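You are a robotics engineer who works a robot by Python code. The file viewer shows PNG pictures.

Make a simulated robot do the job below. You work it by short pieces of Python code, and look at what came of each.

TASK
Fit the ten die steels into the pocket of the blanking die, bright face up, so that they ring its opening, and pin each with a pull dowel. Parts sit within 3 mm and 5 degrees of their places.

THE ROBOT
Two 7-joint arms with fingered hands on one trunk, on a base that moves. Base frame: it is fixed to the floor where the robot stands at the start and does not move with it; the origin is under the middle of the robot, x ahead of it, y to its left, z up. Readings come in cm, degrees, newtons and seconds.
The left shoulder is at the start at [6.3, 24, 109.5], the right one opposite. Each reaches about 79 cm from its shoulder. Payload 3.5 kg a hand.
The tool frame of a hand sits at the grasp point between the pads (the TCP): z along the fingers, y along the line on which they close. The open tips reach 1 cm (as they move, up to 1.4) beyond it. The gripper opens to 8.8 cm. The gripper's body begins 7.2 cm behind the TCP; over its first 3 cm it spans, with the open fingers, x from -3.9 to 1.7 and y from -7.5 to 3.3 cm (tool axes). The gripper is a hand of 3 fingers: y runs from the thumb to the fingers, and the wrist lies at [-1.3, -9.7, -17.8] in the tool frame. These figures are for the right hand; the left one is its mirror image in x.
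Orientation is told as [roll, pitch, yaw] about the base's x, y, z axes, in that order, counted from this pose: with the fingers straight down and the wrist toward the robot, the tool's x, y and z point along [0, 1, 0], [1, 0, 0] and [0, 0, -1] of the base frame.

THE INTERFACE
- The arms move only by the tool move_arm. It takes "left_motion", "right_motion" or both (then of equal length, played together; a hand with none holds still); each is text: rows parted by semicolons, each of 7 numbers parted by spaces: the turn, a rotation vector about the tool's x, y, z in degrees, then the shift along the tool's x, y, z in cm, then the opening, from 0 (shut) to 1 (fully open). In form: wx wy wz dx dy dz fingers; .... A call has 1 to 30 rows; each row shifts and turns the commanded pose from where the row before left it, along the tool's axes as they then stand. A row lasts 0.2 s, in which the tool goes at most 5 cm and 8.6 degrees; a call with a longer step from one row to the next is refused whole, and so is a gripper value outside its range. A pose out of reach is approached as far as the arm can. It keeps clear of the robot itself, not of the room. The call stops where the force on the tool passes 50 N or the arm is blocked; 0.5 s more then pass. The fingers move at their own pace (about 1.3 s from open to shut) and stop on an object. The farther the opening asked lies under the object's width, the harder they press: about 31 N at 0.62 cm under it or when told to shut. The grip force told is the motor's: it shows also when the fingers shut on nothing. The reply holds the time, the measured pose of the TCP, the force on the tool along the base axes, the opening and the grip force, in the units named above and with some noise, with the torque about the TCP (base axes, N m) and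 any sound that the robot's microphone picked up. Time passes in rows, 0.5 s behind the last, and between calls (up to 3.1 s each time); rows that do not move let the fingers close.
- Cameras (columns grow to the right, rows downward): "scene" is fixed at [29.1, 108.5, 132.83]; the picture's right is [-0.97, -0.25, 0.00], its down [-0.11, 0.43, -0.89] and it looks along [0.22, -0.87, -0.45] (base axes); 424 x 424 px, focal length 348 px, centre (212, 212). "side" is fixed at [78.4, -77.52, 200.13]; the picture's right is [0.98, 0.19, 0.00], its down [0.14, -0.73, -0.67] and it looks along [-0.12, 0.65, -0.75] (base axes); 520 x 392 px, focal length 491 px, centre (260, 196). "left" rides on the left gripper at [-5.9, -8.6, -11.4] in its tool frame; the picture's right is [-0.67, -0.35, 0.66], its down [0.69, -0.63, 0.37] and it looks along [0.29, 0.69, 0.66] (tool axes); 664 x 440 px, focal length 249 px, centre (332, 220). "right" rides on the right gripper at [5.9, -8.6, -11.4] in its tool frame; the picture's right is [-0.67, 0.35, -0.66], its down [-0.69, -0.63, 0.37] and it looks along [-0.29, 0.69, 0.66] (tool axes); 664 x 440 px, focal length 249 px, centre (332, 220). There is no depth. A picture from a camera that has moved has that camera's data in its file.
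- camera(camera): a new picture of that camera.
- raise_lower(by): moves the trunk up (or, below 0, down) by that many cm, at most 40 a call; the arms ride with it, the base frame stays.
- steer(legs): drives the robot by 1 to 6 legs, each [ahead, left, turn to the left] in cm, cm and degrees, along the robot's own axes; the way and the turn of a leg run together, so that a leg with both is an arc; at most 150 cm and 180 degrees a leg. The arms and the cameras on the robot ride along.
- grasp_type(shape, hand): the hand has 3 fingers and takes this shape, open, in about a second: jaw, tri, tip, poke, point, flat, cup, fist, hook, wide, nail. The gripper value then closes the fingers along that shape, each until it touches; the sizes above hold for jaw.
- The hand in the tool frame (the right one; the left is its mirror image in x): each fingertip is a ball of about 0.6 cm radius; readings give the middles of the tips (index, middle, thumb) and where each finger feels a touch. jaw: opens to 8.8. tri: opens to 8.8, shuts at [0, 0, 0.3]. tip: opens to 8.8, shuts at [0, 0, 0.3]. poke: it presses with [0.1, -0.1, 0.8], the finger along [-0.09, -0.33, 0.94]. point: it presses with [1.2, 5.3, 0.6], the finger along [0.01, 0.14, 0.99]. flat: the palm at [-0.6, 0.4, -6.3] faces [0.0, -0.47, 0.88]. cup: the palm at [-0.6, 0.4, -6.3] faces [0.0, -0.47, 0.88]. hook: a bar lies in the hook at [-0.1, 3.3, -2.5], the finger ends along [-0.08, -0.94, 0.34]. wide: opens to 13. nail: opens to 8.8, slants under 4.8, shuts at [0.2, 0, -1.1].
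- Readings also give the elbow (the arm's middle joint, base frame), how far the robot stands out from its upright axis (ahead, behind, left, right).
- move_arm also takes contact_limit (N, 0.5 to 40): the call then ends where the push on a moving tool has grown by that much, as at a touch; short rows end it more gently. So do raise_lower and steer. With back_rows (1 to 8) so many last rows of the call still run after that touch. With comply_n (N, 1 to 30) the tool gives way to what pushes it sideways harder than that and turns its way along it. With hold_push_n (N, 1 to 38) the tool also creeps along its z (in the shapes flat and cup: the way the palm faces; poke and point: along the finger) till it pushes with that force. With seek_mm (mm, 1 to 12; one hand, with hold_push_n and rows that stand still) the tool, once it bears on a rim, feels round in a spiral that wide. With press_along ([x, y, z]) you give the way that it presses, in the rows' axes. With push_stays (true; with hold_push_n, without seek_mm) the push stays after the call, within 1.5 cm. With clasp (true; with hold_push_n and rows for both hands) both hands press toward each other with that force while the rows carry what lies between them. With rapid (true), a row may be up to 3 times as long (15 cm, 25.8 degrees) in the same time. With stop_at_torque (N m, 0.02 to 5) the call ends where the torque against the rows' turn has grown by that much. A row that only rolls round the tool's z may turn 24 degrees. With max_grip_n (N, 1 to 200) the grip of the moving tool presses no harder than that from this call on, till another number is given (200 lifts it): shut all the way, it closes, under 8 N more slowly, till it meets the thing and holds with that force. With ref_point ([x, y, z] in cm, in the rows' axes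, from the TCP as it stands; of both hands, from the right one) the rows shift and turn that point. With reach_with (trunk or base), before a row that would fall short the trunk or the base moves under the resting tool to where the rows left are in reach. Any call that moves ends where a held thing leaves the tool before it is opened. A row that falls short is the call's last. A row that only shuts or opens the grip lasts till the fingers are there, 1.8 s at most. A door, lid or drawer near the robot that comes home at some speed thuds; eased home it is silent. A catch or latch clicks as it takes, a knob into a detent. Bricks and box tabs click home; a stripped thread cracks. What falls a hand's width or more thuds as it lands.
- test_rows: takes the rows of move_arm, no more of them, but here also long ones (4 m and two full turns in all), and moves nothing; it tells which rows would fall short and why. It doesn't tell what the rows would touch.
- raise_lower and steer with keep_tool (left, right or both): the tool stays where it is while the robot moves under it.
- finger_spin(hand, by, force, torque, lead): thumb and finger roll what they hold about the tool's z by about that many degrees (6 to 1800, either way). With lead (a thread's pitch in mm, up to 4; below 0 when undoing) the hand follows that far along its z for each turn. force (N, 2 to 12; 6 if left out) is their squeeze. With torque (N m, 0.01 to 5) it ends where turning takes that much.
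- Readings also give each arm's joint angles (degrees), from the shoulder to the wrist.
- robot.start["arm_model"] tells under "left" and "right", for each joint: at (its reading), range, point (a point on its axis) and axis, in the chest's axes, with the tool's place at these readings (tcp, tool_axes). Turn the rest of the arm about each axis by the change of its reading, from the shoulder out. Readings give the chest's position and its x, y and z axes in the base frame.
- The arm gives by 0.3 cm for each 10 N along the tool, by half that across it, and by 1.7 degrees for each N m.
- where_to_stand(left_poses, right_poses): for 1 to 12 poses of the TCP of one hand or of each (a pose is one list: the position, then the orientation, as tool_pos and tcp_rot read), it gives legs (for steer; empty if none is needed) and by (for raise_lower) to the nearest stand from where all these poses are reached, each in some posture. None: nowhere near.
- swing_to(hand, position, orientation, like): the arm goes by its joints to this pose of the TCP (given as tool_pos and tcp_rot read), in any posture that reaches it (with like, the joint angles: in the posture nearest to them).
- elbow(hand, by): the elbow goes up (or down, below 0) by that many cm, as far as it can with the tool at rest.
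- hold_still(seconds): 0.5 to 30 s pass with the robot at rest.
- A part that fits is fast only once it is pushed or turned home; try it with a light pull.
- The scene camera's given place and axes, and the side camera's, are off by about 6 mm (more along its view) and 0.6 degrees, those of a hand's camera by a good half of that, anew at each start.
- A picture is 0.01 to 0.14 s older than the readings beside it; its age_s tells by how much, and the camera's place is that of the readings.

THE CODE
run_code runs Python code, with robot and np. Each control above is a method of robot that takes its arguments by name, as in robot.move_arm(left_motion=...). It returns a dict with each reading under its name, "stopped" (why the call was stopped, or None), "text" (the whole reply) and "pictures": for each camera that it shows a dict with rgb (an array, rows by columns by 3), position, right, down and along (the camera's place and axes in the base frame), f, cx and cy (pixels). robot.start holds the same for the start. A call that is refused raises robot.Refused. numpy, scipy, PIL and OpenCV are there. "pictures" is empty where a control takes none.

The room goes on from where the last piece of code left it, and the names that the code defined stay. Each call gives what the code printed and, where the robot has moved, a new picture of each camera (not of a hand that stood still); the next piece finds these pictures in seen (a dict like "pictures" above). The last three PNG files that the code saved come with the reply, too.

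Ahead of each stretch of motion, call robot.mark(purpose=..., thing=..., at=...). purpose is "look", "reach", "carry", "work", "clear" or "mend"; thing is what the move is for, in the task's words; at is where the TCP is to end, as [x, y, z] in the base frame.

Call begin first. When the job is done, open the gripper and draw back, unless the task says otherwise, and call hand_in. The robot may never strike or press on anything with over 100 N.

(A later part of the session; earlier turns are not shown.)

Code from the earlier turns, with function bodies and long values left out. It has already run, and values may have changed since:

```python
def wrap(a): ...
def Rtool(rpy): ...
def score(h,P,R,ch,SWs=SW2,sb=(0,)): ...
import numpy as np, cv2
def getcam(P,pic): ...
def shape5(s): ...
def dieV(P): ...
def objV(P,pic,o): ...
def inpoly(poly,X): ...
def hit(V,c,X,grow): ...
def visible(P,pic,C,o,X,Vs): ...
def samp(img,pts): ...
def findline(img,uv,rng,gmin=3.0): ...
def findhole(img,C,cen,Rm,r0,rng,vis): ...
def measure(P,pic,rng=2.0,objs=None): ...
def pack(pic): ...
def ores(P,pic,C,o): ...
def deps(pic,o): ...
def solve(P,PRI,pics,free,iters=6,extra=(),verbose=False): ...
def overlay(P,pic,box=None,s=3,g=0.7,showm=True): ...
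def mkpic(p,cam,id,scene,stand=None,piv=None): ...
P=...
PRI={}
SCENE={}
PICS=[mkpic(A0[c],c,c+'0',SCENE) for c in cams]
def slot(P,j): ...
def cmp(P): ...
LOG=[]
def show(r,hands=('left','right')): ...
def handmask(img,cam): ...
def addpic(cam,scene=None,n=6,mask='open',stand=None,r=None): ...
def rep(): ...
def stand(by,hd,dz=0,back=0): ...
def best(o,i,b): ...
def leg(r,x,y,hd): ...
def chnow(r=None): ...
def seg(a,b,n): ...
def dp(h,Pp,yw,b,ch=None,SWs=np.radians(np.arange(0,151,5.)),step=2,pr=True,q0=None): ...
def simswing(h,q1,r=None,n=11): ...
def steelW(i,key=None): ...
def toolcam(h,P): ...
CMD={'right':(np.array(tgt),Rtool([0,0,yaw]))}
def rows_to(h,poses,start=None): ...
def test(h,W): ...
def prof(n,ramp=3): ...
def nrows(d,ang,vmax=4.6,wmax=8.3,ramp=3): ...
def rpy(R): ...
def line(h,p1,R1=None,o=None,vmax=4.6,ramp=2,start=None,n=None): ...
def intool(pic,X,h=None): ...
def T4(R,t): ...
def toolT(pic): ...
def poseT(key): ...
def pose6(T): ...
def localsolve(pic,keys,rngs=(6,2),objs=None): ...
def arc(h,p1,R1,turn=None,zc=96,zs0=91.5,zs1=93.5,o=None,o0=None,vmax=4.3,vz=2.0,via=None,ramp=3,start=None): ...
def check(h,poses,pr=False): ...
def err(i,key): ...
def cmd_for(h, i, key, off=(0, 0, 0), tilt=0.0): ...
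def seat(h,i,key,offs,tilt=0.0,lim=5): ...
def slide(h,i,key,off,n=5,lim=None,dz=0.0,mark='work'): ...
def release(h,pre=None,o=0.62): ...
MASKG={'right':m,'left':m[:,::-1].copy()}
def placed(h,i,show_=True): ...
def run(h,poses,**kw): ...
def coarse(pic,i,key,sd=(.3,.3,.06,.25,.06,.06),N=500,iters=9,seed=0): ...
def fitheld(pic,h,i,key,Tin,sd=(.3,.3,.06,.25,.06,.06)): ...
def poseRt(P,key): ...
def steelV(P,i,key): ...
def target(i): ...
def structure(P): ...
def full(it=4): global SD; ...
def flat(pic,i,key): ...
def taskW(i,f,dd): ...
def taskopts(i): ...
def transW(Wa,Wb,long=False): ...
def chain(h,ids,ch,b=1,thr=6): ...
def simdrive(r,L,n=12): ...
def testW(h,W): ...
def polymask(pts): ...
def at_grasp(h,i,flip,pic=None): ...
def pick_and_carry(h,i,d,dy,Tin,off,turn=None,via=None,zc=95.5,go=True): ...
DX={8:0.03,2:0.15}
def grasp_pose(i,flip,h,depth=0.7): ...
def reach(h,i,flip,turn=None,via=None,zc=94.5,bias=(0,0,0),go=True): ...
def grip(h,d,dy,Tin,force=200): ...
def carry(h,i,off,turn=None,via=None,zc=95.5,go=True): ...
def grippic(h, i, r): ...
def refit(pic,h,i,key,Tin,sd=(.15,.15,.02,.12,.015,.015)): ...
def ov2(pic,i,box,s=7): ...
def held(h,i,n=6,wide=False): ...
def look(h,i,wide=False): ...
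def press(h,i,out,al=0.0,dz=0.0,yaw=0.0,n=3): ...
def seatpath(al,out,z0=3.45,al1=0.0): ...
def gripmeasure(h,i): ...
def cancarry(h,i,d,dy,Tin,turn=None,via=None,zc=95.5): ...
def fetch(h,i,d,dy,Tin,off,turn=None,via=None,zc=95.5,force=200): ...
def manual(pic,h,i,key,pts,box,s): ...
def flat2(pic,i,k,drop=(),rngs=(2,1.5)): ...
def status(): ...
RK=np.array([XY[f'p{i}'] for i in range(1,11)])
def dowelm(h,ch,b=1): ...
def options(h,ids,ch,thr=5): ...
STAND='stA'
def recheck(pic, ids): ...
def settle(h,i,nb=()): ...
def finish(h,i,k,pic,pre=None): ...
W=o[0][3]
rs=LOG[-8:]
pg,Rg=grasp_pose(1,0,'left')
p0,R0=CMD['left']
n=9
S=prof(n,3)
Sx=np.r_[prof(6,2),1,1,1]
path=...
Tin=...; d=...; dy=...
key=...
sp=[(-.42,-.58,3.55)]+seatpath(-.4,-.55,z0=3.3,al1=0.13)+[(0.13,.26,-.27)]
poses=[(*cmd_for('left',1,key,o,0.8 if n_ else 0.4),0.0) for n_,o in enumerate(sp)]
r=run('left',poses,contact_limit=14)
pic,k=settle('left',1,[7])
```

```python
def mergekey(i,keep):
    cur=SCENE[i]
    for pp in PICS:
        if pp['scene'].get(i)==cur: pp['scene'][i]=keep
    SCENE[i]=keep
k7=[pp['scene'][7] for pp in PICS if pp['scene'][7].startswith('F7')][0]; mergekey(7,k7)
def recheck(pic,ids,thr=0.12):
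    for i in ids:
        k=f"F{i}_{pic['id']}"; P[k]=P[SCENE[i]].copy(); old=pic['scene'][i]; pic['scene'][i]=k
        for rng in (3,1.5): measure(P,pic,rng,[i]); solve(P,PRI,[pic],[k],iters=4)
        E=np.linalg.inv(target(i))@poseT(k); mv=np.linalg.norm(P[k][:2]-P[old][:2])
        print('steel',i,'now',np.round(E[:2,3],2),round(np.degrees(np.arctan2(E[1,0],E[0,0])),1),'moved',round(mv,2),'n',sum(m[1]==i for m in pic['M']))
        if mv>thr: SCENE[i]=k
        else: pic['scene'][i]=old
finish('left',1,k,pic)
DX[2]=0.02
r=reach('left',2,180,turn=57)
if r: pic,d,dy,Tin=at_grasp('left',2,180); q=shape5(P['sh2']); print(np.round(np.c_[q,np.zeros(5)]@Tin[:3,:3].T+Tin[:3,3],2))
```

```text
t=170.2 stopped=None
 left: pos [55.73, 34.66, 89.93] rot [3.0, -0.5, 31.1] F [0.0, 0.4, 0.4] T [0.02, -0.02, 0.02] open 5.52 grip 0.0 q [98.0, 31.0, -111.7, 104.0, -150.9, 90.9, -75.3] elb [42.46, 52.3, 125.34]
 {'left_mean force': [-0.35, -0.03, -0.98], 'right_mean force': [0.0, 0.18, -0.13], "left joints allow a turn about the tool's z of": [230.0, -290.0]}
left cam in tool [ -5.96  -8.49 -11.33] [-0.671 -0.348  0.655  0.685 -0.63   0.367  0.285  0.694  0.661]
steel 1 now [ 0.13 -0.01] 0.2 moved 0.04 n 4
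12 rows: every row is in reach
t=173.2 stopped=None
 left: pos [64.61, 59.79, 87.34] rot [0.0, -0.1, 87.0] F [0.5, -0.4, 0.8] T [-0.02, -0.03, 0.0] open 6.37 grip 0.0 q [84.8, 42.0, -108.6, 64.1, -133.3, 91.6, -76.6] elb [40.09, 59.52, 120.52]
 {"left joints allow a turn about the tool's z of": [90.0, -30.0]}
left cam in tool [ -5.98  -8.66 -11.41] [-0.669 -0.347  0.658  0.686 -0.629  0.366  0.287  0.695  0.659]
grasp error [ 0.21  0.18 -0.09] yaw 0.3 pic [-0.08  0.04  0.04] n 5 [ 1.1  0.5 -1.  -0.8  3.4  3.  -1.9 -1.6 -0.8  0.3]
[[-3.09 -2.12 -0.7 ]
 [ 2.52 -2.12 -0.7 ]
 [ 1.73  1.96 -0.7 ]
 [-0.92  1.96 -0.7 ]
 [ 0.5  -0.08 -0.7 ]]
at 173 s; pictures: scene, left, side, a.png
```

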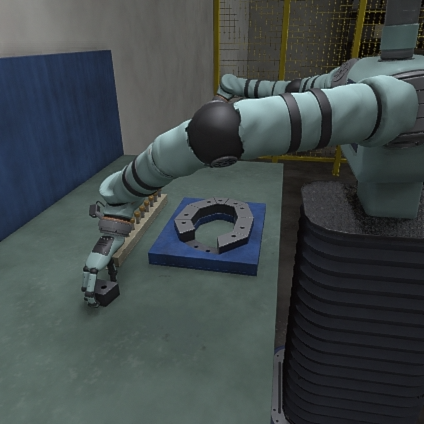

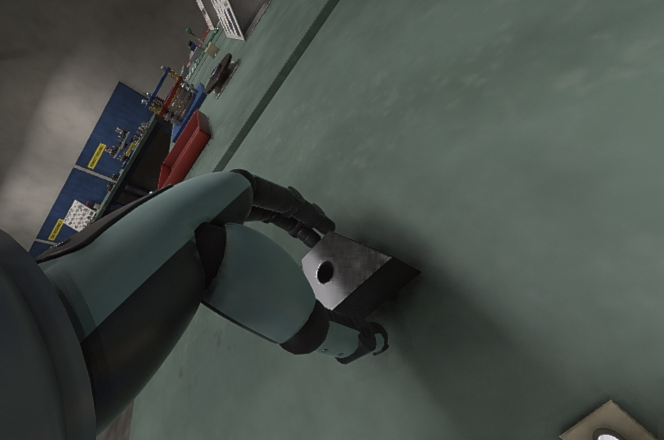

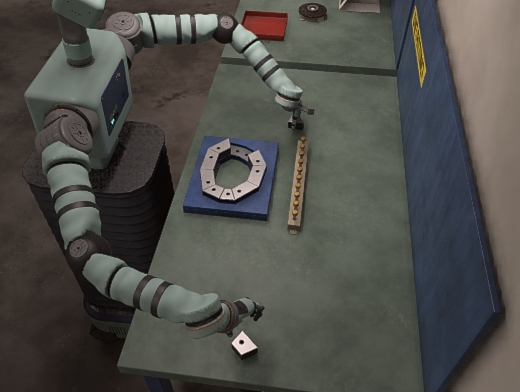

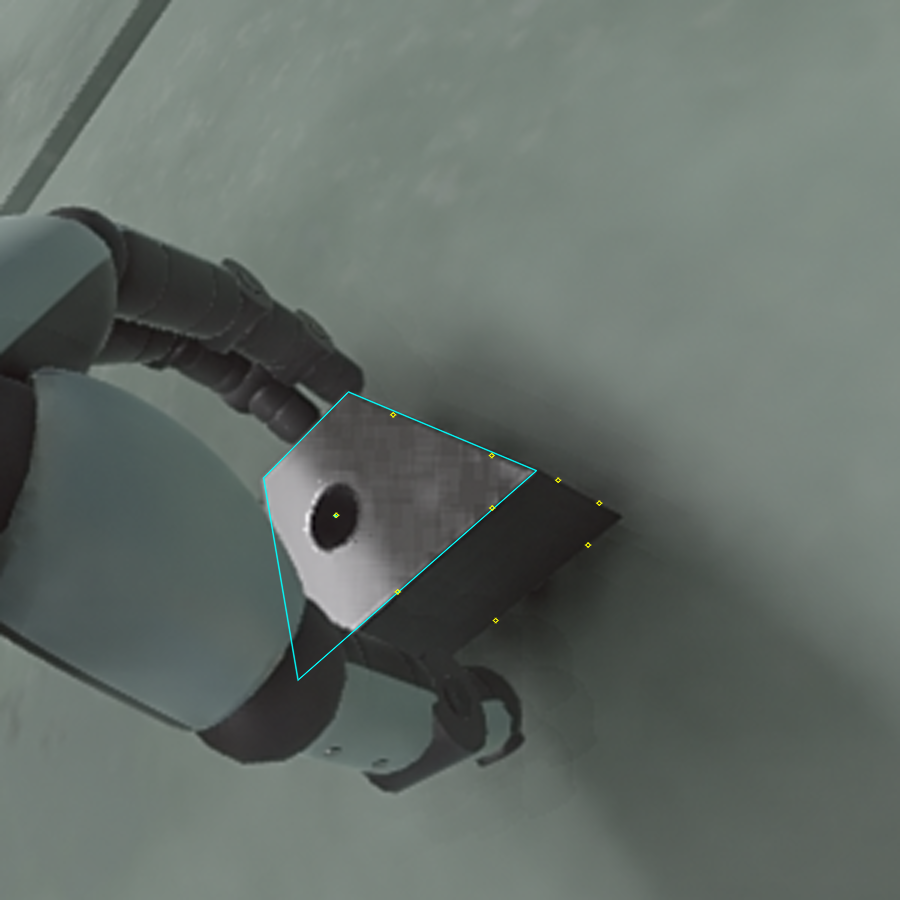

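```python
r=fetch('left',2,d,dy,Tin,(0.45,-0.5,3.7),turn=175,force=18)
if r: pic,key,E=look('left',2,False)
```

```text
26 rows: every row is in reach
t=175.1 stopped=None
 left: pos [64.79, 60.03, 87.21] rot [0.1, -0.3, 87.6] F [1.0, 1.7, 0.6] T [0.01, 0.01, 0.0] open 3.72 grip 17.1 q [84.5, 41.5, -108.6, 62.4, -132.9, 91.6, -77.3] elb [40.17, 59.03, 120.5]
 {'left_touch': [[-0.48, 1.88, 0.38], [0.93, 1.82, 0.37], [-0.02, -2.38, 0.4]], "left joints allow a turn about the tool's z of": [90.0, -30.0]}
left cam in tool [ -5.95  -8.56 -11.34] [-0.669 -0.349  0.656  0.686 -0.63   0.364  0.286  0.693  0.661]
gripped in hand [ 0.47 -0.35 -0.84] yaw -0.1 [ 0.4  1.3 -1.4 -0.1  0.3  0.1  1.6  2.7 -0.6 -0.2 -1.3  2. ]
25 rows: every row is in reach
t=180.5 stopped=None
 left: pos [47.56, 39.56, 93.27] rot [0.0, -0.1, -98.2] F [-1.0, 0.3, -4.3] T [-0.03, 0.02, 0.0] open 3.25 grip 17.7 q [45.3, 54.2, -45.4, 108.2, -108.8, 84.3, 103.1] elb [29.01, 68.92, 109.82]
 {'left_touch': [[-0.67, 1.73, 0.29], [1.02, 1.68, 0.28], [-0.01, -2.38, 0.27]], "left joints allow a turn about the tool's z of": [250.0, -60.0]}
left cam in tool [ -5.99  -8.61 -11.46] [-0.671 -0.346  0.655  0.684 -0.631  0.367  0.286  0.695  0.66 ]
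score 9.7 in hand [ 0.4  -0.42 -0.83] was [ 0.47 -0.35 -0.74] tilt [ 0.6 -0.5] yaw -0.1 pic [ 0.04  0.03 -0.15] 9 [(0, 1), (4, 5), (2, 3), (3, 0), (0, 4), (8, 8)] [-0.7  0.4 -1.4  0.8 -0.6  0.3  1.3  3.9 -0.7 -1.8  0.3  0.6]
err hole(top) along,out,up [ 0.31 -0.38  3.75] yaw -0.11 tilt [0.7 0.6] bottom corners [[0.27, -0.4], [0.27, -0.41], [0.27, -0.41], [0.27, -0.41]] [90.95 90.88 90.94 90.97]
cmd [47.6  39.55 93.23] [  0.     0.   -98.08] vis tool [47.53 39.61 93.18] [ -0.11  -0.13 -98.21]
at 181 s; pictures: scene, left, side, a.png
```

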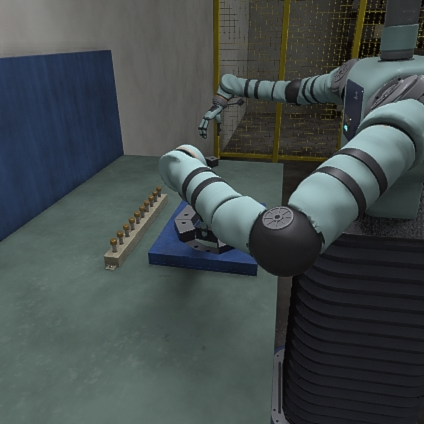

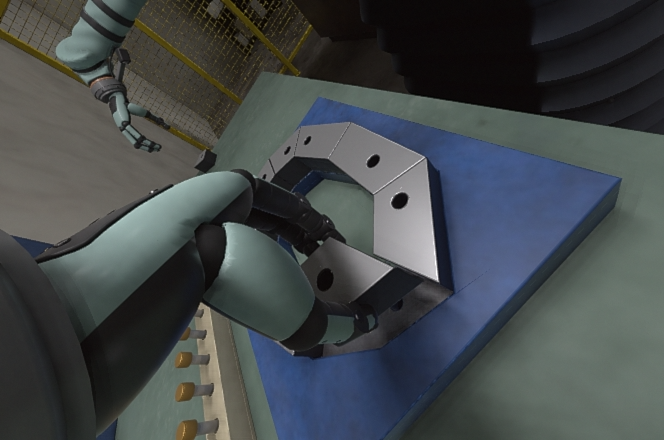

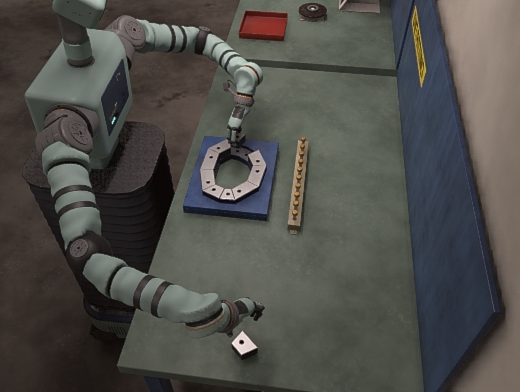

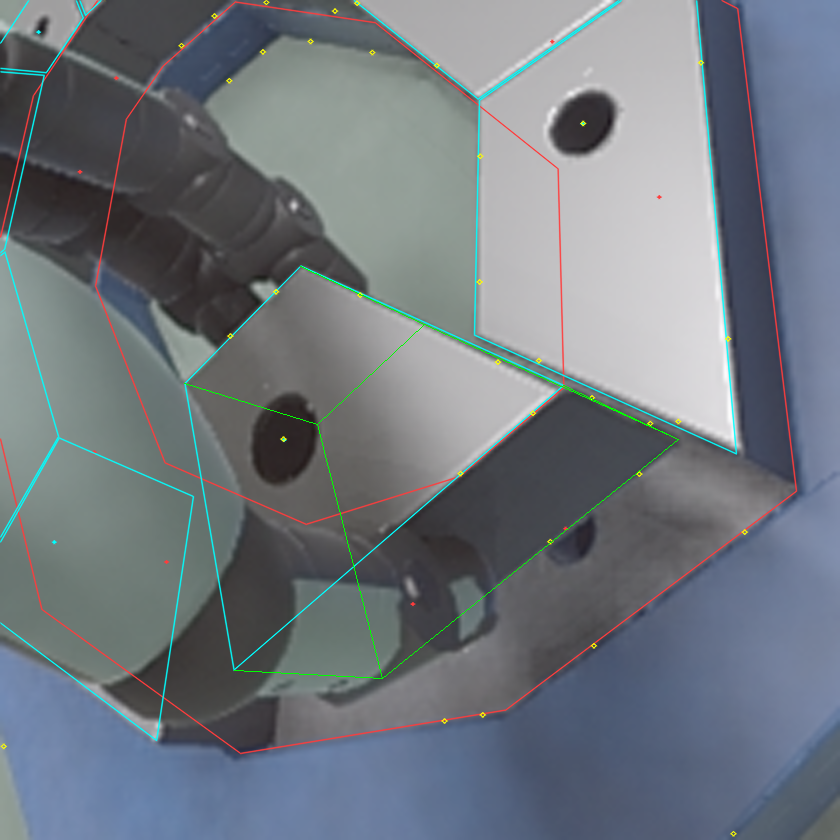

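```python
import inspect
E=err(2,key)
```

```text
err hole(top) along,out,up [ 0.31 -0.38  3.75] yaw -0.11 tilt [0.7 0.6] bottom corners [[0.27, -0.4], [0.27, -0.41], [0.27, -0.41], [0.27, -0.41]] [90.95 90.88 90.94 90.97]
at 181 s; pictures: none, as the robot has not moved
```

View a.png

```text
The path a.png is not an absolute path, it should start with `/`. Maybe you meant /a.png?
```

```python
r=seat('left',2,key,seatpath(0.45,-0.5,al1=-0.13),lim=14)
print('force along,out,up',np.round(np.array(r['left_ft_force'])@target(2)[:3,:3],1))
pic,k=settle('left',2,[9])
```

```text
t=183.1 stopped=None
 left: pos [47.11, 40.19, 89.5] rot [0.0, -0.1, -98.4] F [0.3, -1.7, -1.1] T [0.01, -0.01, 0.04] open 3.25 grip 18.4 q [41.9, 53.2, -47.2, 105.5, -109.8, 81.1, 99.9] elb [28.1, 68.79, 108.26]
 {'left_touch': [[-0.43, 1.68, 0.34], [0.9, 1.68, 0.27], [-0.01, -2.37, 0.29]], "left joints allow a turn about the tool's z of": [240.0, -60.0]}
force along,out,up [ 0.5 -1.6 -1.1]
left cam in tool [ -5.79  -8.48 -11.33] [-0.671 -0.347  0.655  0.684 -0.631  0.366  0.286  0.694  0.661]
by hand pose [-0.08  0.13  0.  ]
flat: along,out [-0.01  0.06] yaw -0.08 [(0, 1), (2, 3), (3, 0), (8, 8)] [ 0.2  0.1 -0.  -0.   0.2  0.3 -0.8  0.1]
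steel 9 now [-0.06  0.1 ] -0.3 moved 0.05 n 5
at 183 s; pictures: scene, left, side, a.png
```

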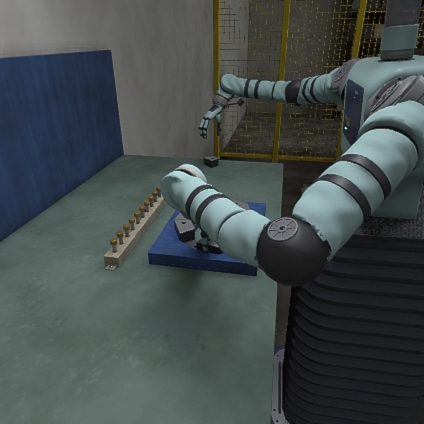

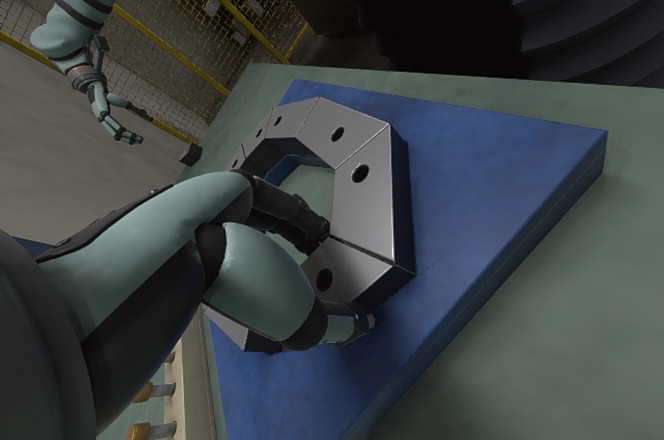

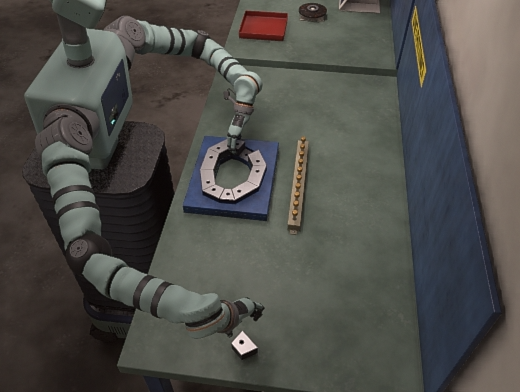

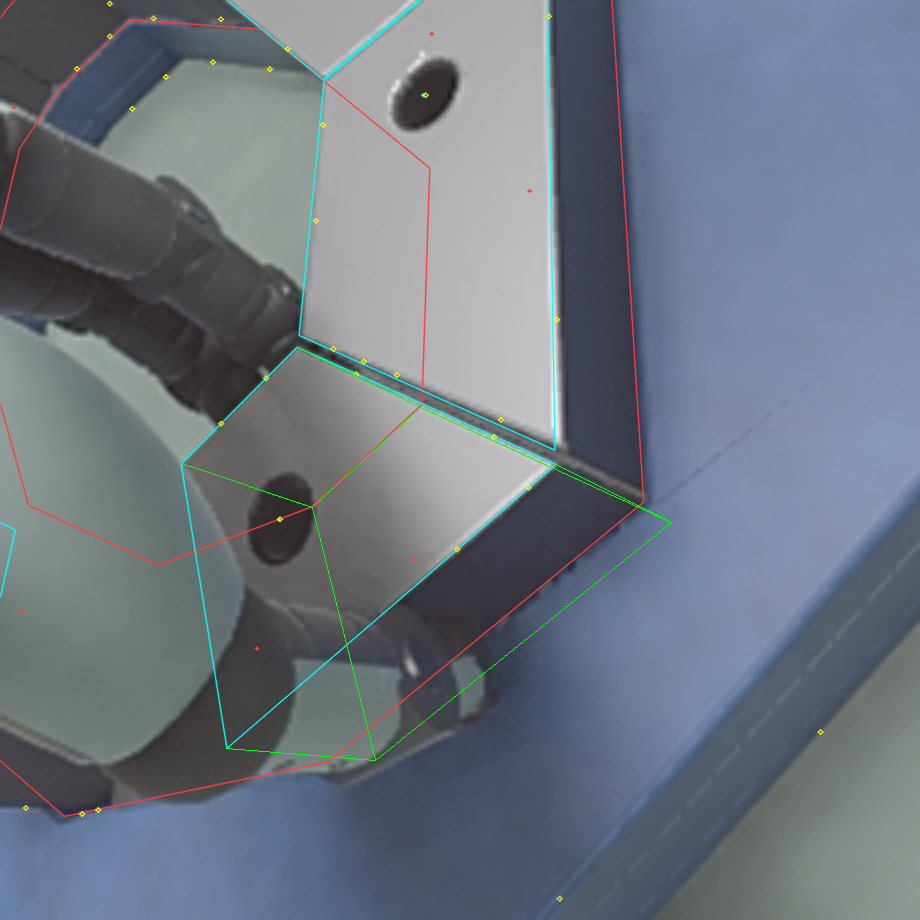

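```python
print(np.round(RK,2)); print(np.round(P['hol'].reshape(-1,2),2))
```

```text
[[68.93 47.06]
 [69.12 43.4 ]
 [69.33 39.8 ]
 [69.57 36.14]
 [69.75 32.55]
 [69.97 28.96]
 [70.14 25.37]
 [70.34 21.74]
 [70.53 18.18]
 [70.75 14.57]]
[[47.74 40.39]
 [51.03 39.22]
 [55.91 33.85]
 [56.68 29.38]
 [52.89 20.03]
 [49.89 18.27]
 [45.23 19.15]
 [42.81 21.8 ]
 [40.88 32.7 ]
 [42.18 37.35]]
at 183 s; pictures: none, as the robot has not moved
```

```python
HL=P['hol'].reshape(-1,2)
ch=chnow(); SWs=np.radians(np.arange(0,121,5.))
def marg(h,b,xy,yaw,zs=(90.3,97)):
    m,Q,E=score(h,np.array([[*xy,z] for z in zs]),np.array([Rtool([0,0,yaw])]*len(zs)),ch,SWs)
    return m[b].min(0).max()
for h,b,yaws in [('left',1,range(-30,-330,-15)),('right',0,range(-30,130,15))]:
    print(h,'yaw: rack 1..10 | holes 1..10')
    for y in yaws:
        print(f'{y:5d}',' '.join(f'{marg(h,b,q,y):4.0f}' for q in RK),'|',' '.join(f'{marg(h,b,q,y,(91,97)):4.0f}' for q in HL))
```

```text
left yaw: rack 1..10 | holes 1..10
  -30   19   15   11    8   12   15   16   16   12    2 |    8    9   14   14   11    7    1    3    1    2
  -45   38   34   29   26   24   21   19   17   16  -99 |   14   21   29   28   18   12    3    1    3    5
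  -60   38   40   40   39   37   33   28   19  -99  -99 |   21   27   24   20   24   26   14    9    6    8
  -75   21   24   25   24   21   15    0  -99  -99  -99 |   26   33   39   37   25   19   20   21   11   14
  -90  -99  -99  -99  -99  -99  -99  -99  -99  -99  -99 |   32   40   53   56   41   35   28   26   17   19
 -105  -99  -99  -99  -99  -99  -99  -99  -99  -99  -99 |   38   46   60   60   50   50   42   33   22   24
 -120  -99  -99  -99  -99  -99  -99  -99  -99  -99  -99 |   43   52   56   51   46   46   49   40   27   29
 -135  -99  -99  -99  -99  -99  -99  -99  -99  -99  -99 |   48   57   48   41   40   41   47   46   32   34
 -150  -99  -99  -99  -99  -99  -99  -99  -99  -99  -99 |   51   59   41   31   33   35   42   48   36   37
 -165  -99  -99  -99  -99  -99  -99  -99  -99  -99  -99 |   54   52   35   22   23   29   37   43   40   40
 -180  -99  -99  -99  -99  -99  -99  -99  -99  -99  -99 |   51   47   31   15   10   23   32   39   42   41
 -195  -99  -99  -99  -99  -99  -99  -99  -99  -99  -99 |   46   44   31   12  -99   17   27   35   43   41
 -210  -99  -99  -99  -99  -99  -99  -99  -99  -99  -99 |   44   41   32   16  -99   13   24   31   42   40
 -225  -99  -99  -99  -99  -99  -99  -99  -99  -99  -99 |   41   41   32   23   -0   12   22   29   41   38
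 -240  -99  -99  -99  -99  -99  -99  -99  -99  -99  -99 |   40   41   34   28   12   13   21   27   38   34
 -255  -99  -99  -99  -99  -99  -99  -99  -99  -99  -99 |   39   40   37   31   15   15   20   26   34   30
 -270   23   14  -99  -99  -99  -99  -99  -99  -99  -99 |   31   32   33   33   19   17   21   26   29   25
 -285   29   29   27   14  -99  -99  -99  -99  -99  -99 |   23   24   27   29   22   20   22   26   24   19
 -300   26   27   28   29   24    3  -99  -99  -99  -99 |   14   16   21   24   25   22   23   27   18   14
 -315   24   24   25   27   28   29   14  -99  -99  -99 |    5    9   16   19   23   23   23   21   11    5
right yaw: rack 1..10 | holes 1..10
  -30  -99  -99  -99  -99  -99   24   35   41   44   46 |   -1    5   10    9   -3   -3   10   16   14    8
  -15  -99  -99  -99  -99   24   34   41   48   54   59 |   11   17   26   25   14    6   -4   -0    2   -4
    0  -99  -99  -99   20   31   39   46   52   58   59 |   24   28   38   43   23   16    9    4    1    8
   15  -99  -99    7   28   36   43   50   56   61   59 |   29   32   43   42   21   14    7    7   19   25
   30  -99  -99   13   30   39   46   52   57   60   61 |   34   37   46   41   22   14    8    6   21   30
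   45  -99  -99    6   26   36   43   49   53   55   57 |   37   40   47   42   24   16    9    7   20   30
   60  -99  -99  -99   14   27   35   41   45   48   49 |   40   42   50   45   27   20   12   10   20   31
   75  -99  -99  -99  -99    7   21   29   34   36   38 |   41   43   51   51   32   25   15   13   23   33
   90  -99  -99  -99  -99  -99  -99   -1   14   19   21 |   41   42   49   54   38   30   21   18   27   37
  105  -99  -99  -99  -99  -99  -99  -99  -99  -99  -99 |   39   40   44   45   44   36   26   23   33   43
  120  -99  -99  -99  -99  -99  -99  -99  -99  -99  -99 |   35   34   37   40   36   36   32   29   39   43
at 183 s; pictures: none, as the robot has not moved
```

```python
finish('left',2,k,pic)
p1=np.r_[RK[0],96.0]
path=arc('left',p1,Rtool([0,0,-52]),zc=96,zs0=91.5,zs1=93,o=0.38,o0=0.62)
if check('left',path,pr=True):
    robot.mark(purpose='reach',thing='pull dowel',at=p1.tolist()); r=run('left',path)
```

```text
t=185.2 stopped=None
 left: pos [47.1, 40.19, 89.52] rot [-0.1, 0.0, -98.4] F [0.5, -0.4, 1.7] T [-0.02, 0.02, -0.02] open 5.45 grip 0.1 q [42.0, 53.1, -47.3, 105.5, -109.8, 81.1, 100.0] elb [28.1, 68.79, 108.26]
 {'left_mean force': [-0.14, -0.09, -0.74], 'right_mean force': [-0.05, -0.1, -0.09], "left joints allow a turn about the tool's z of": [240.0, -60.0]}
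left cam in tool [ -5.8   -8.49 -11.31] [-0.671 -0.346  0.656  0.684 -0.631  0.367  0.287  0.694  0.66 ]
steel 2 now [-0.02  0.06] 0.5 moved 0.01 n 5
[47.3 40.2 90. ] [  0.   0. -98.] 0.62
[48.2 40.5 91.7] [  0.    0.  -95.9] 0.38
[50.8 41.4 93.6] [  0.    0.  -90.4] 0.38
[54.4 42.5 95.3] [  0.    0.  -82.8] 0.38
[58.1 43.6 96. ] [  0.   0. -75.] 0.38
[61.8 44.8 96. ] [  0.    0.  -67.1] 0.38
[65.4 45.9 96. ] [  0.    0.  -59.6] 0.38
[68.  46.8 96. ] [  0.   0. -54.] 0.38
[68.9 47.1 96. ] [  0.   0. -52.] 0.38
9 rows: every row is in reach
t=187.4 stopped=None
 left: pos [68.89, 47.17, 96.02] rot [-0.3, -0.1, -52.2] F [0.2, 0.2, -0.2] T [0.04, 0.01, -0.01] open 3.37 grip 0.0 q [60.5, 43.2, -41.2, 65.2, -116.0, 75.9, 123.2] elb [36.37, 63.4, 112.49]
 {"left joints allow a turn about the tool's z of": [30.0, -30.0]}
at 187 s; pictures: scene, left, side
```

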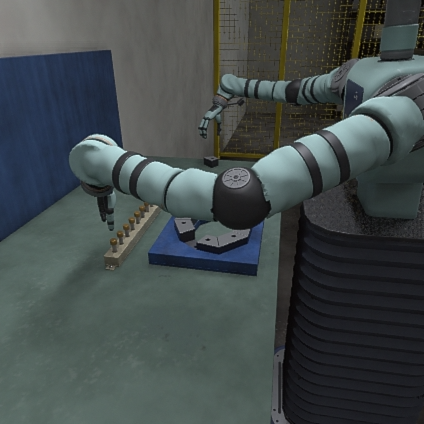

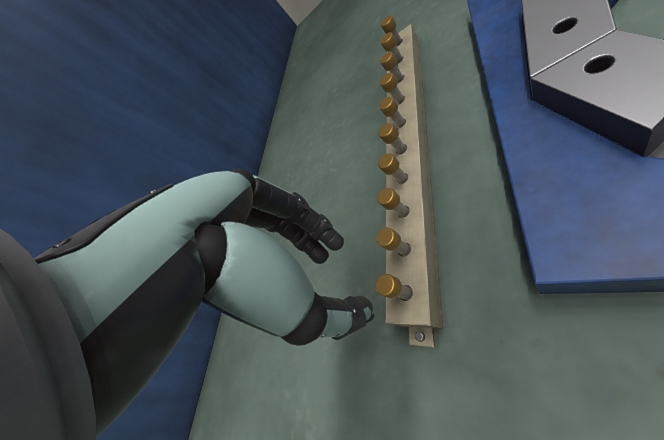

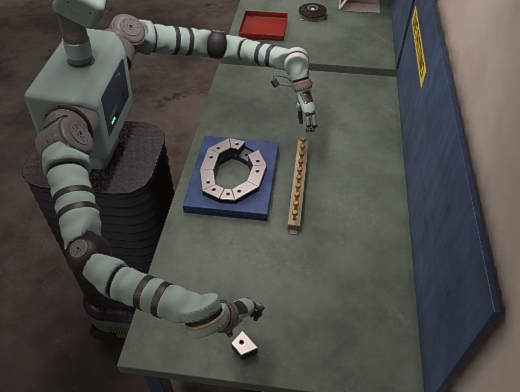

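```python
DX[10]=0.03
pk1=addpic('left',stand=STAND,mask=MASKG['left'],n=10)
pic,d,dy,Tin=at_grasp('right',10,0)
print(grasp_pose(10,0,'right')[0],rpy(grasp_pose(10,0,'right')[1]),CMD['right'][0],rpy(CMD['right'][1]))
print(np.round(shape5(P['sh10']),2)); print(np.round(slot(P,2)[0],2))
```

```text
left cam in tool [ -5.94  -8.37 -11.36] [-0.67  -0.349  0.655  0.686 -0.629  0.366  0.285  0.695  0.661]
right cam in tool [  5.97  -8.5  -11.27] [-0.669  0.348 -0.656 -0.686 -0.629  0.366 -0.286  0.695  0.66 ]
Traceback (most recent call last):
  File "code96", line 3, in <module>
    pic,d,dy,Tin=at_grasp('right',10,0)
                 ~~~~~~~~^^^^^^^^^^^^^^
  File "code52", line 10, in at_grasp
    measure(P,pic,rng); solve(P,PRI,[p_ for p_ in PICS if p_['scene'].get(i)==SCENE[i]],['pic_'+pic['id'],SCENE[i]],iters=3)
                        ~~~~~^^^^^^^^^^^^^^^^^^^^^^^^^^^^^^^^^^^^^^^^^^^^^^^^^^^^^^^^^^^^^^^^^^^^^^^^^^^^^^^^^^^^^^^^^^^^^^^
KeyError: 'pk'
at 187 s; pictures: none, as the robot has not moved
```

```python
import traceback
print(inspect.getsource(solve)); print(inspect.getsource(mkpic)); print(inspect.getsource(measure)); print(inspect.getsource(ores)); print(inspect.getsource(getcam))
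print([k_ for k_ in P if not k_.startswith(('pic_','H','F','T'))])
print([(p_['id'],'M' in p_, 'pk' in p_) for p_ in PICS[-8:]])
```

```text
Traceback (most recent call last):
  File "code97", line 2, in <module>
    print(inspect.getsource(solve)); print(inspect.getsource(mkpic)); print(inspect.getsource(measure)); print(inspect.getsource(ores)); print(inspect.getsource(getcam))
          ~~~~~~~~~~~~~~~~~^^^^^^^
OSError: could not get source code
at 187 s; pictures: none, as the robot has not moved
```

```python
localsolve(pk1,[],(6,2)); print(np.round(P['pic_'+pk1['id']],3),len(pk1['M']))
pic,d,dy,Tin=at_grasp('right',10,0,pic=PICS[-1])
print(grasp_pose(10,0,'right')[0],rpy(grasp_pose(10,0,'right')[1]),CMD['right'][0],rpy(CMD['right'][1]))
print(np.round(shape5(P['sh10']),2)); print(slot(P,2))
```

```text
[ 0.049  0.206  0.08  -0.001  0.001 -0.001] 10
grasp error [  0.06   0.01 -10.57] yaw -0.24 pic [ 0.   -0.05  0.07] n 9 [ 1.1  1.1 -0.2  0.3  0.8  0.8  0.1  0.5 -0.8 -0.3 -0.1  0.6 -0.5 -0.  -0.1  0.1  0.2  0. ]
[ 64.16829279 -26.49403573  87.32167022] [ 0.          0.         51.27651046] [ 64.12 -26.46  98.  ] [ 0.   0.  51.4]
[[-2.21  2.05]
 [ 3.51  2.05]
 [ 2.47 -2.05]
 [-1.4  -2.05]
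 [ 0.    0.  ]]
(array([[50.10615048, 42.21130554],
       [55.21900041, 39.27432423],
       [52.15488288, 36.17031314],
       [48.72849508, 38.14499005],
       [51.02912538, 39.22027002]]), np.float64(-0.521974776278634), array([[-2.29137723,  2.13254931],
       [ 3.60498456,  2.13589817],
       [ 2.49653431, -2.0825185 ],
       [-1.45814279, -2.07916964],
       [ 0.        ,  0.        ]]))
at 187 s; pictures: a.png
```

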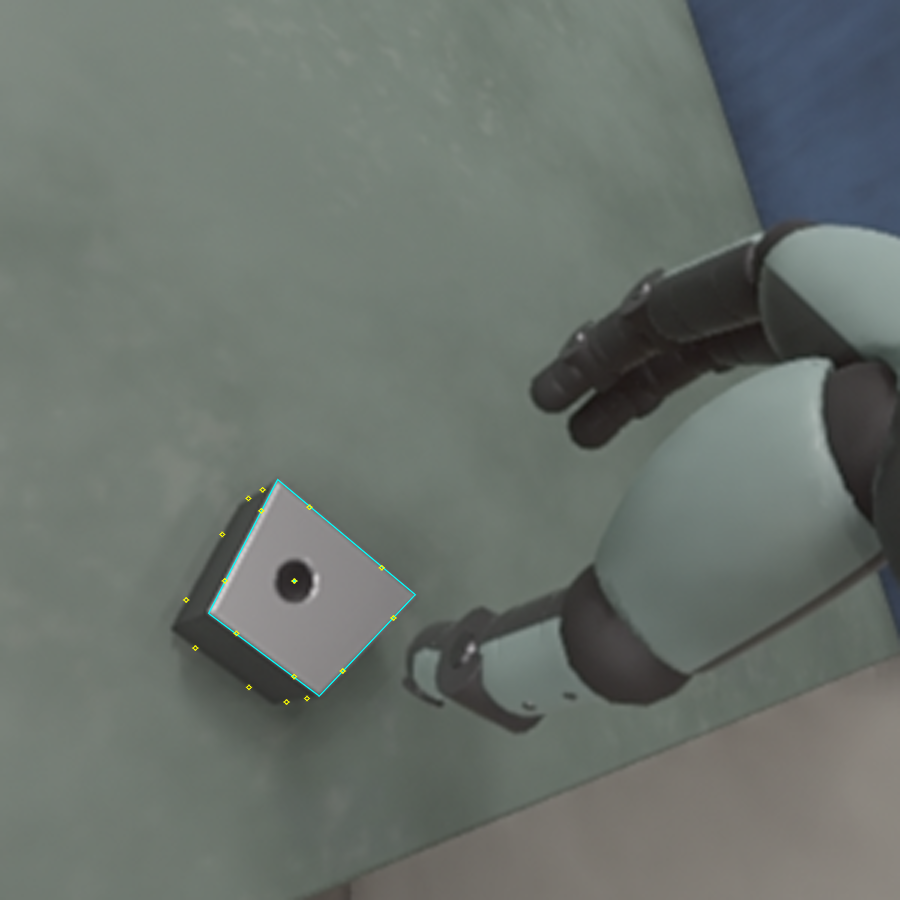

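```python
pg,Rg=grasp_pose(10,0,'right')
path=line('right',CMD['right'][0]+d,Rtool([0,0,rpy(CMD['right'][1])[2]+dy]),0.72,vmax=2.6)
if check('right',path):
    robot.mark(purpose='reach',thing='die steel',at=pg.tolist()); r=run('right',path)
    pic,d,dy,Tin=at_grasp('right',10,0)
```

```text
6 rows: every row is in reach
t=189.2 stopped=None
 right: pos [64.28, -26.57, 87.27] rot [0.2, -0.1, 51.1] F [0.5, 0.0, 0.9] T [-0.02, -0.03, -0.04] open 6.35 grip 0.1 q [39.0, 59.0, -19.6, 37.8, 125.3, -85.7, -55.4] elb [33.55, -22.65, 110.74]
 {"right joints allow a turn about the tool's z of": [180.0, 0.0]}
right cam in tool [  5.95  -8.54 -11.27] [-0.671  0.346 -0.656 -0.685 -0.629  0.368 -0.285  0.696  0.659]
grasp error [-0.05 -0.04  0.16] yaw 0.21 pic [-0.02  0.08 -0.  ] n 7 [ 0.3 -0.1  0.5  0.6 -0.5 -0.5 -0.1  0.4 -0.5  0.2 -0.2 -0.1 -0.1 -0.6]
at 189 s; pictures: scene, right, side, a.png
```

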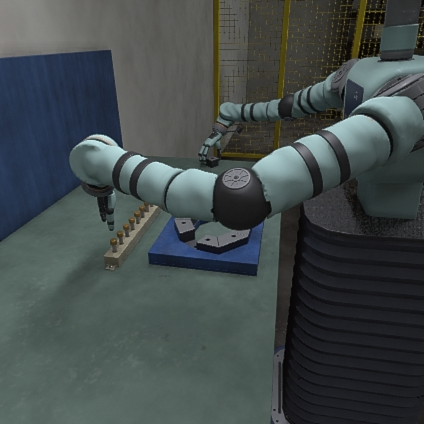

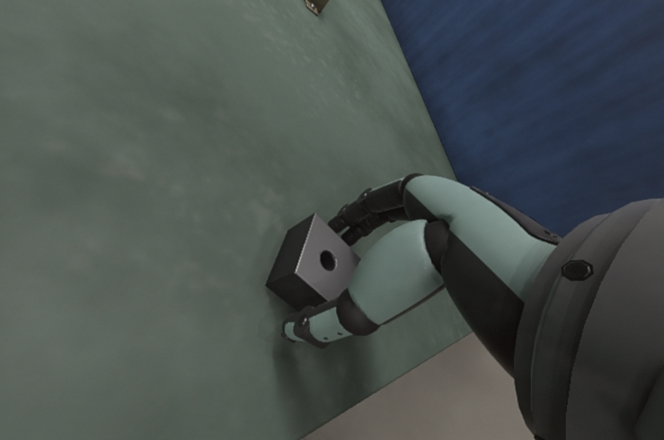

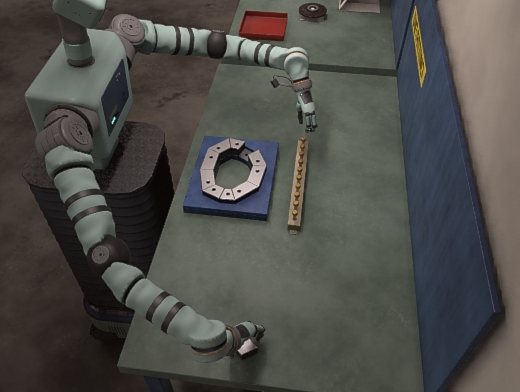

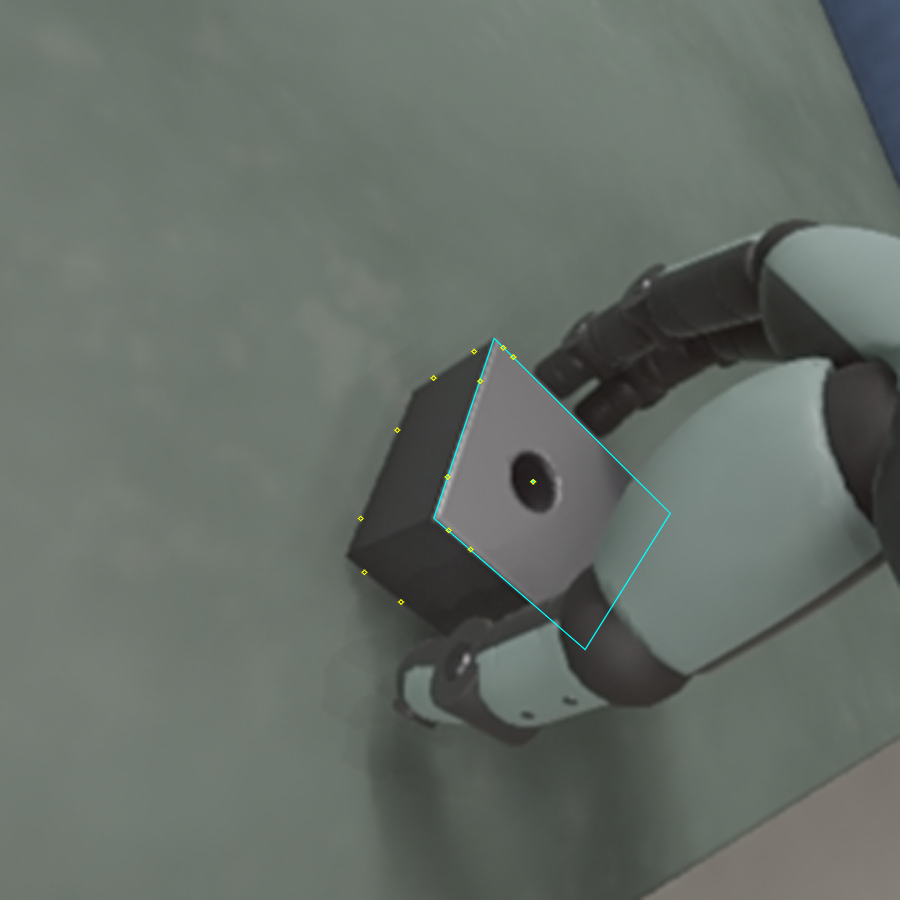

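```python
r=fetch('right',10,d,dy,Tin,(0.07,0.5,3.75),turn=9,force=20)
if r is not None: pic,key,E=look('right',10)
```

```text
21 rows: every row is in reach
t=191.8 stopped=None
 right: pos [64.25, -26.35, 87.57] rot [0.2, 0.0, 51.1] F [-0.1, 0.0, 0.5] T [-0.04, 0.02, 0.01] open 3.34 grip 19.8 q [38.7, 59.4, -19.6, 38.7, 125.3, -85.8, -54.7] elb [33.53, -23.01, 110.89]
 {'right_touch': [[0.41, 2.03, 0.26], [-0.85, 2.0, 0.28], [0.05, -2.13, 0.18]], "right joints allow a turn about the tool's z of": [180.0, -10.0]}
right cam in tool [  5.85  -8.65 -11.18] [-0.67   0.348 -0.656 -0.686 -0.628  0.368 -0.284  0.696  0.659]
gripped in hand [ 0.57 -0.09 -0.6 ] yaw -179.9 [ 1.2  1.   0.8  0.9 -0.1  0.1 -0.1  0.3 -0.5  0.1 -0.   0.1  0.  -0.4]
20 rows: every row is in reach
t=197.0 stopped=None
 right: pos [51.74, 39.22, 93.43] rot [-0.2, 0.1, 60.2] F [0.1, 0.3, -4.9] T [0.0, 0.03, 0.05] open 3.25 grip 19.9 q [62.3, 13.1, -59.1, 91.7, 65.6, -80.9, 48.2] elb [42.44, 2.01, 107.12]
 {'right_touch': [[0.41, 1.99, 0.36], [-0.91, 1.99, 0.29], [-0.05, -2.24, 0.34]], "right joints allow a turn about the tool's z of": [70.0, -90.0]}
right cam in tool [  6.01  -8.36 -11.45] [-0.67   0.351 -0.654 -0.687 -0.627  0.367 -0.282  0.695  0.662]
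score 11.5 in hand [ 0.49 -0.03 -0.42] was [ 0.57 -0.09 -0.5 ] tilt [-0.4 -0.2] yaw -179.7 pic [ 0.02 -0.14 -0.04] 7 [(0, 1), (2, 3), (6, 7), (3, 0), (7, 4), (0, 4), (8, 8)] [ 0.4  0.5 -0.   0.1 -0.1  1.2 -0.3  0.3 -0.3 -0.1  0.2  0.4 -0.8 -1. ]
err hole(top) along,out,up [0.07 0.41 3.58] yaw -0.07 tilt [0.4 0.1] bottom corners [[0.05, 0.41], [0.05, 0.4], [0.04, 0.4], [0.04, 0.41]] [90.77 90.74 90.75 90.77]
cmd [51.88 39.42 93.51] [ 0.    0.   60.23] vis tool [51.73 39.33 93.42] [ 0.01  0.25 60.33]
at 197 s; pictures: scene, right, side, a.png
```

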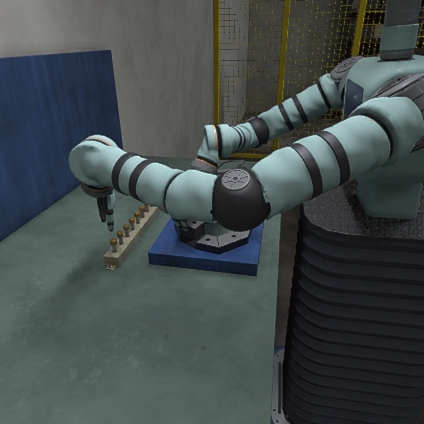

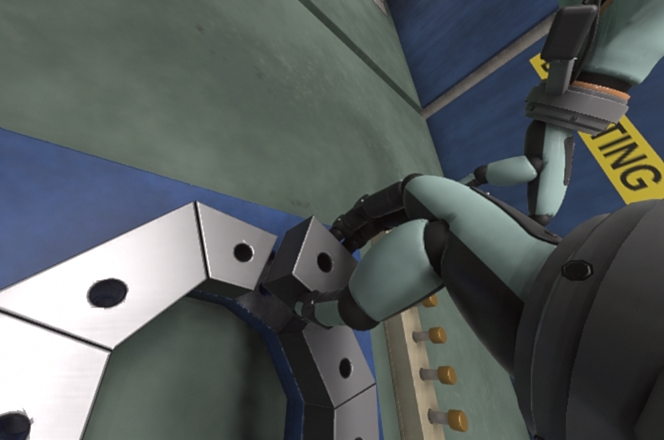

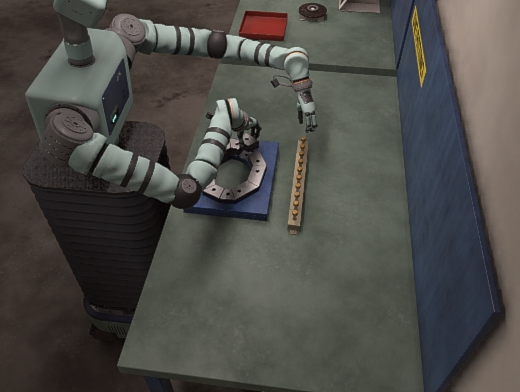

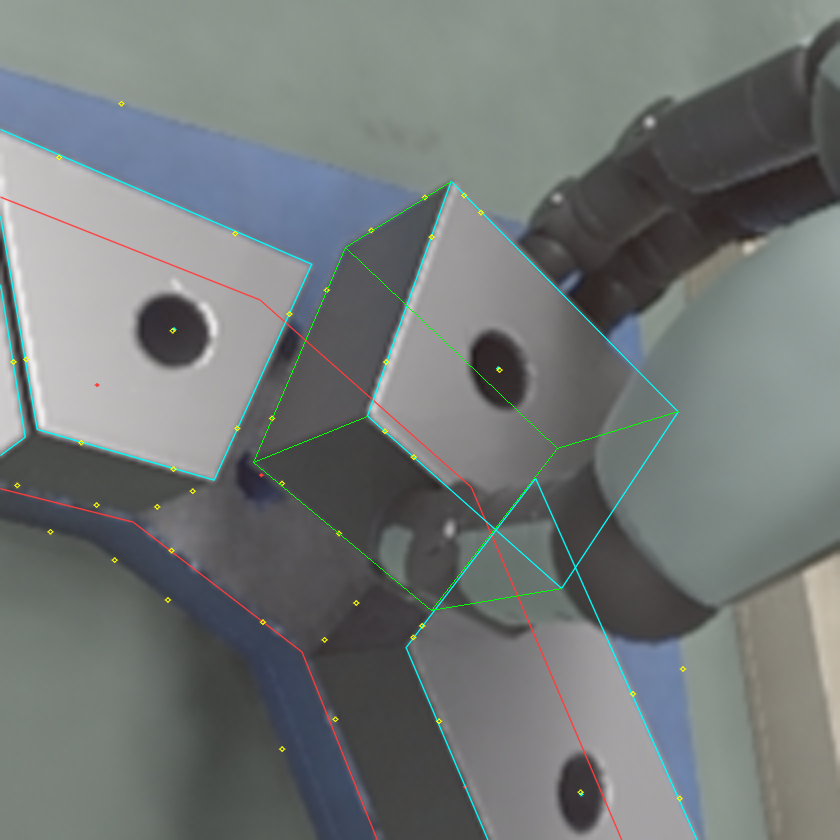

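```python
recheck(pic,[2,1,9],thr=0.03)
def poly(i,key=None,T=None):
    q=shape5(P[f'sh{i}'])[:4]; T=poseT(key) if T is None else T
    return (np.c_[q,np.zeros(4),np.ones(4)]@T.T)[:,:2]
def sdist(pt,a,b):
    n=np.array([-(b-a)[1],(b-a)[0]]); n/=np.linalg.norm(n); return (pt-a)@n
A=poly(2,SCENE[2]); B=poly(1,SCENE[1])
for al,out in [(0.07,0.55),(0.06,0.2),(0.06,-0.1),(0.06,-0.2),(0.06,0.05)]:
    Q=poly(10,T=target(10)@T4(np.eye(3),(al,out,0)))
    print(al,out,'gap to S2',np.round([sdist(Q[j],A[1],A[2]) for j in (0,3)],2),'gap to S1',np.round([sdist(Q[j],B[3],B[0]) for j in (1,2)],2))
```

```text
steel 2 now [0.   0.05] -0.1 moved 0.02 n 7
steel 1 now [0.08 0.03] 0.4 moved 0.03 n 7
steel 9 now [-0.03  0.04] -0.2 moved 0.02 n 4
0.07 0.55 gap to S2 [0.3  0.33] gap to S1 [0.25 0.27]
0.06 0.2 gap to S2 [0.23 0.25] gap to S1 [0.17 0.2 ]
0.06 -0.1 gap to S2 [0.17 0.2 ] gap to S1 [0.1  0.12]
0.06 -0.2 gap to S2 [0.15 0.18] gap to S1 [0.07 0.1 ]
0.06 0.05 gap to S2 [0.2  0.22] gap to S1 [0.13 0.16]
at 197 s; pictures: none, as the robot has not moved
```

```python
a_=0.025
offs=[(a_,.5,3.2),(a_,.5,2.7),(a_,.48,2.2),(a_,.35,1.8),(a_,.05,1.55),(a_,-.2,1.35),(a_,-.24,1.08),(a_,-.2,.72),(a_,-.12,.4),(a_,0.0,.15),(a_,.13,-.02),(a_,.18,-.15)]
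r=seat('right',10,key,offs,lim=12)
print('force along,out,up',np.round(np.array(r['right_ft_force'])@target(10)[:3,:3],1))
pic,k=settle('right',10,[2,1])
```

```text
t=199.7 stopped=None
 right: pos [51.71, 39.13, 89.78] rot [-0.2, 0.1, 60.2] F [-2.3, -3.0, -2.1] T [-0.03, 0.01, -0.04] open 3.25 grip 20.2 q [59.0, 12.2, -61.1, 88.4, 61.1, -75.7, 44.7] elb [41.2, 2.39, 105.28]
 {'right_touch': [[0.48, 1.92, 0.29], [-0.89, 1.93, 0.29], [-0.03, -2.36, 0.28]], "right joints allow a turn about the tool's z of": [70.0, -90.0]}
force along,out,up [-0.5 -3.7 -2.1]
right cam in tool [  5.98  -8.63 -11.28] [-0.668  0.353 -0.655 -0.688 -0.627  0.364 -0.283  0.694  0.662]
by hand pose [ 0.13  0.22 -0.09]
flat: along,out [0.06 0.07] yaw -0.15 [(0, 1), (2, 3), (3, 0), (8, 8)] [ 0.3  0.1  0.5  0.3 -0.4 -0.4 -0.4 -1. ]
steel 2 now [-0.    0.04] 0.0 moved 0.02 n 7
steel 1 now [0.09 0.04] 0.4 moved 0.03 n 5
at 200 s; pictures: scene, right, side, a.png
```

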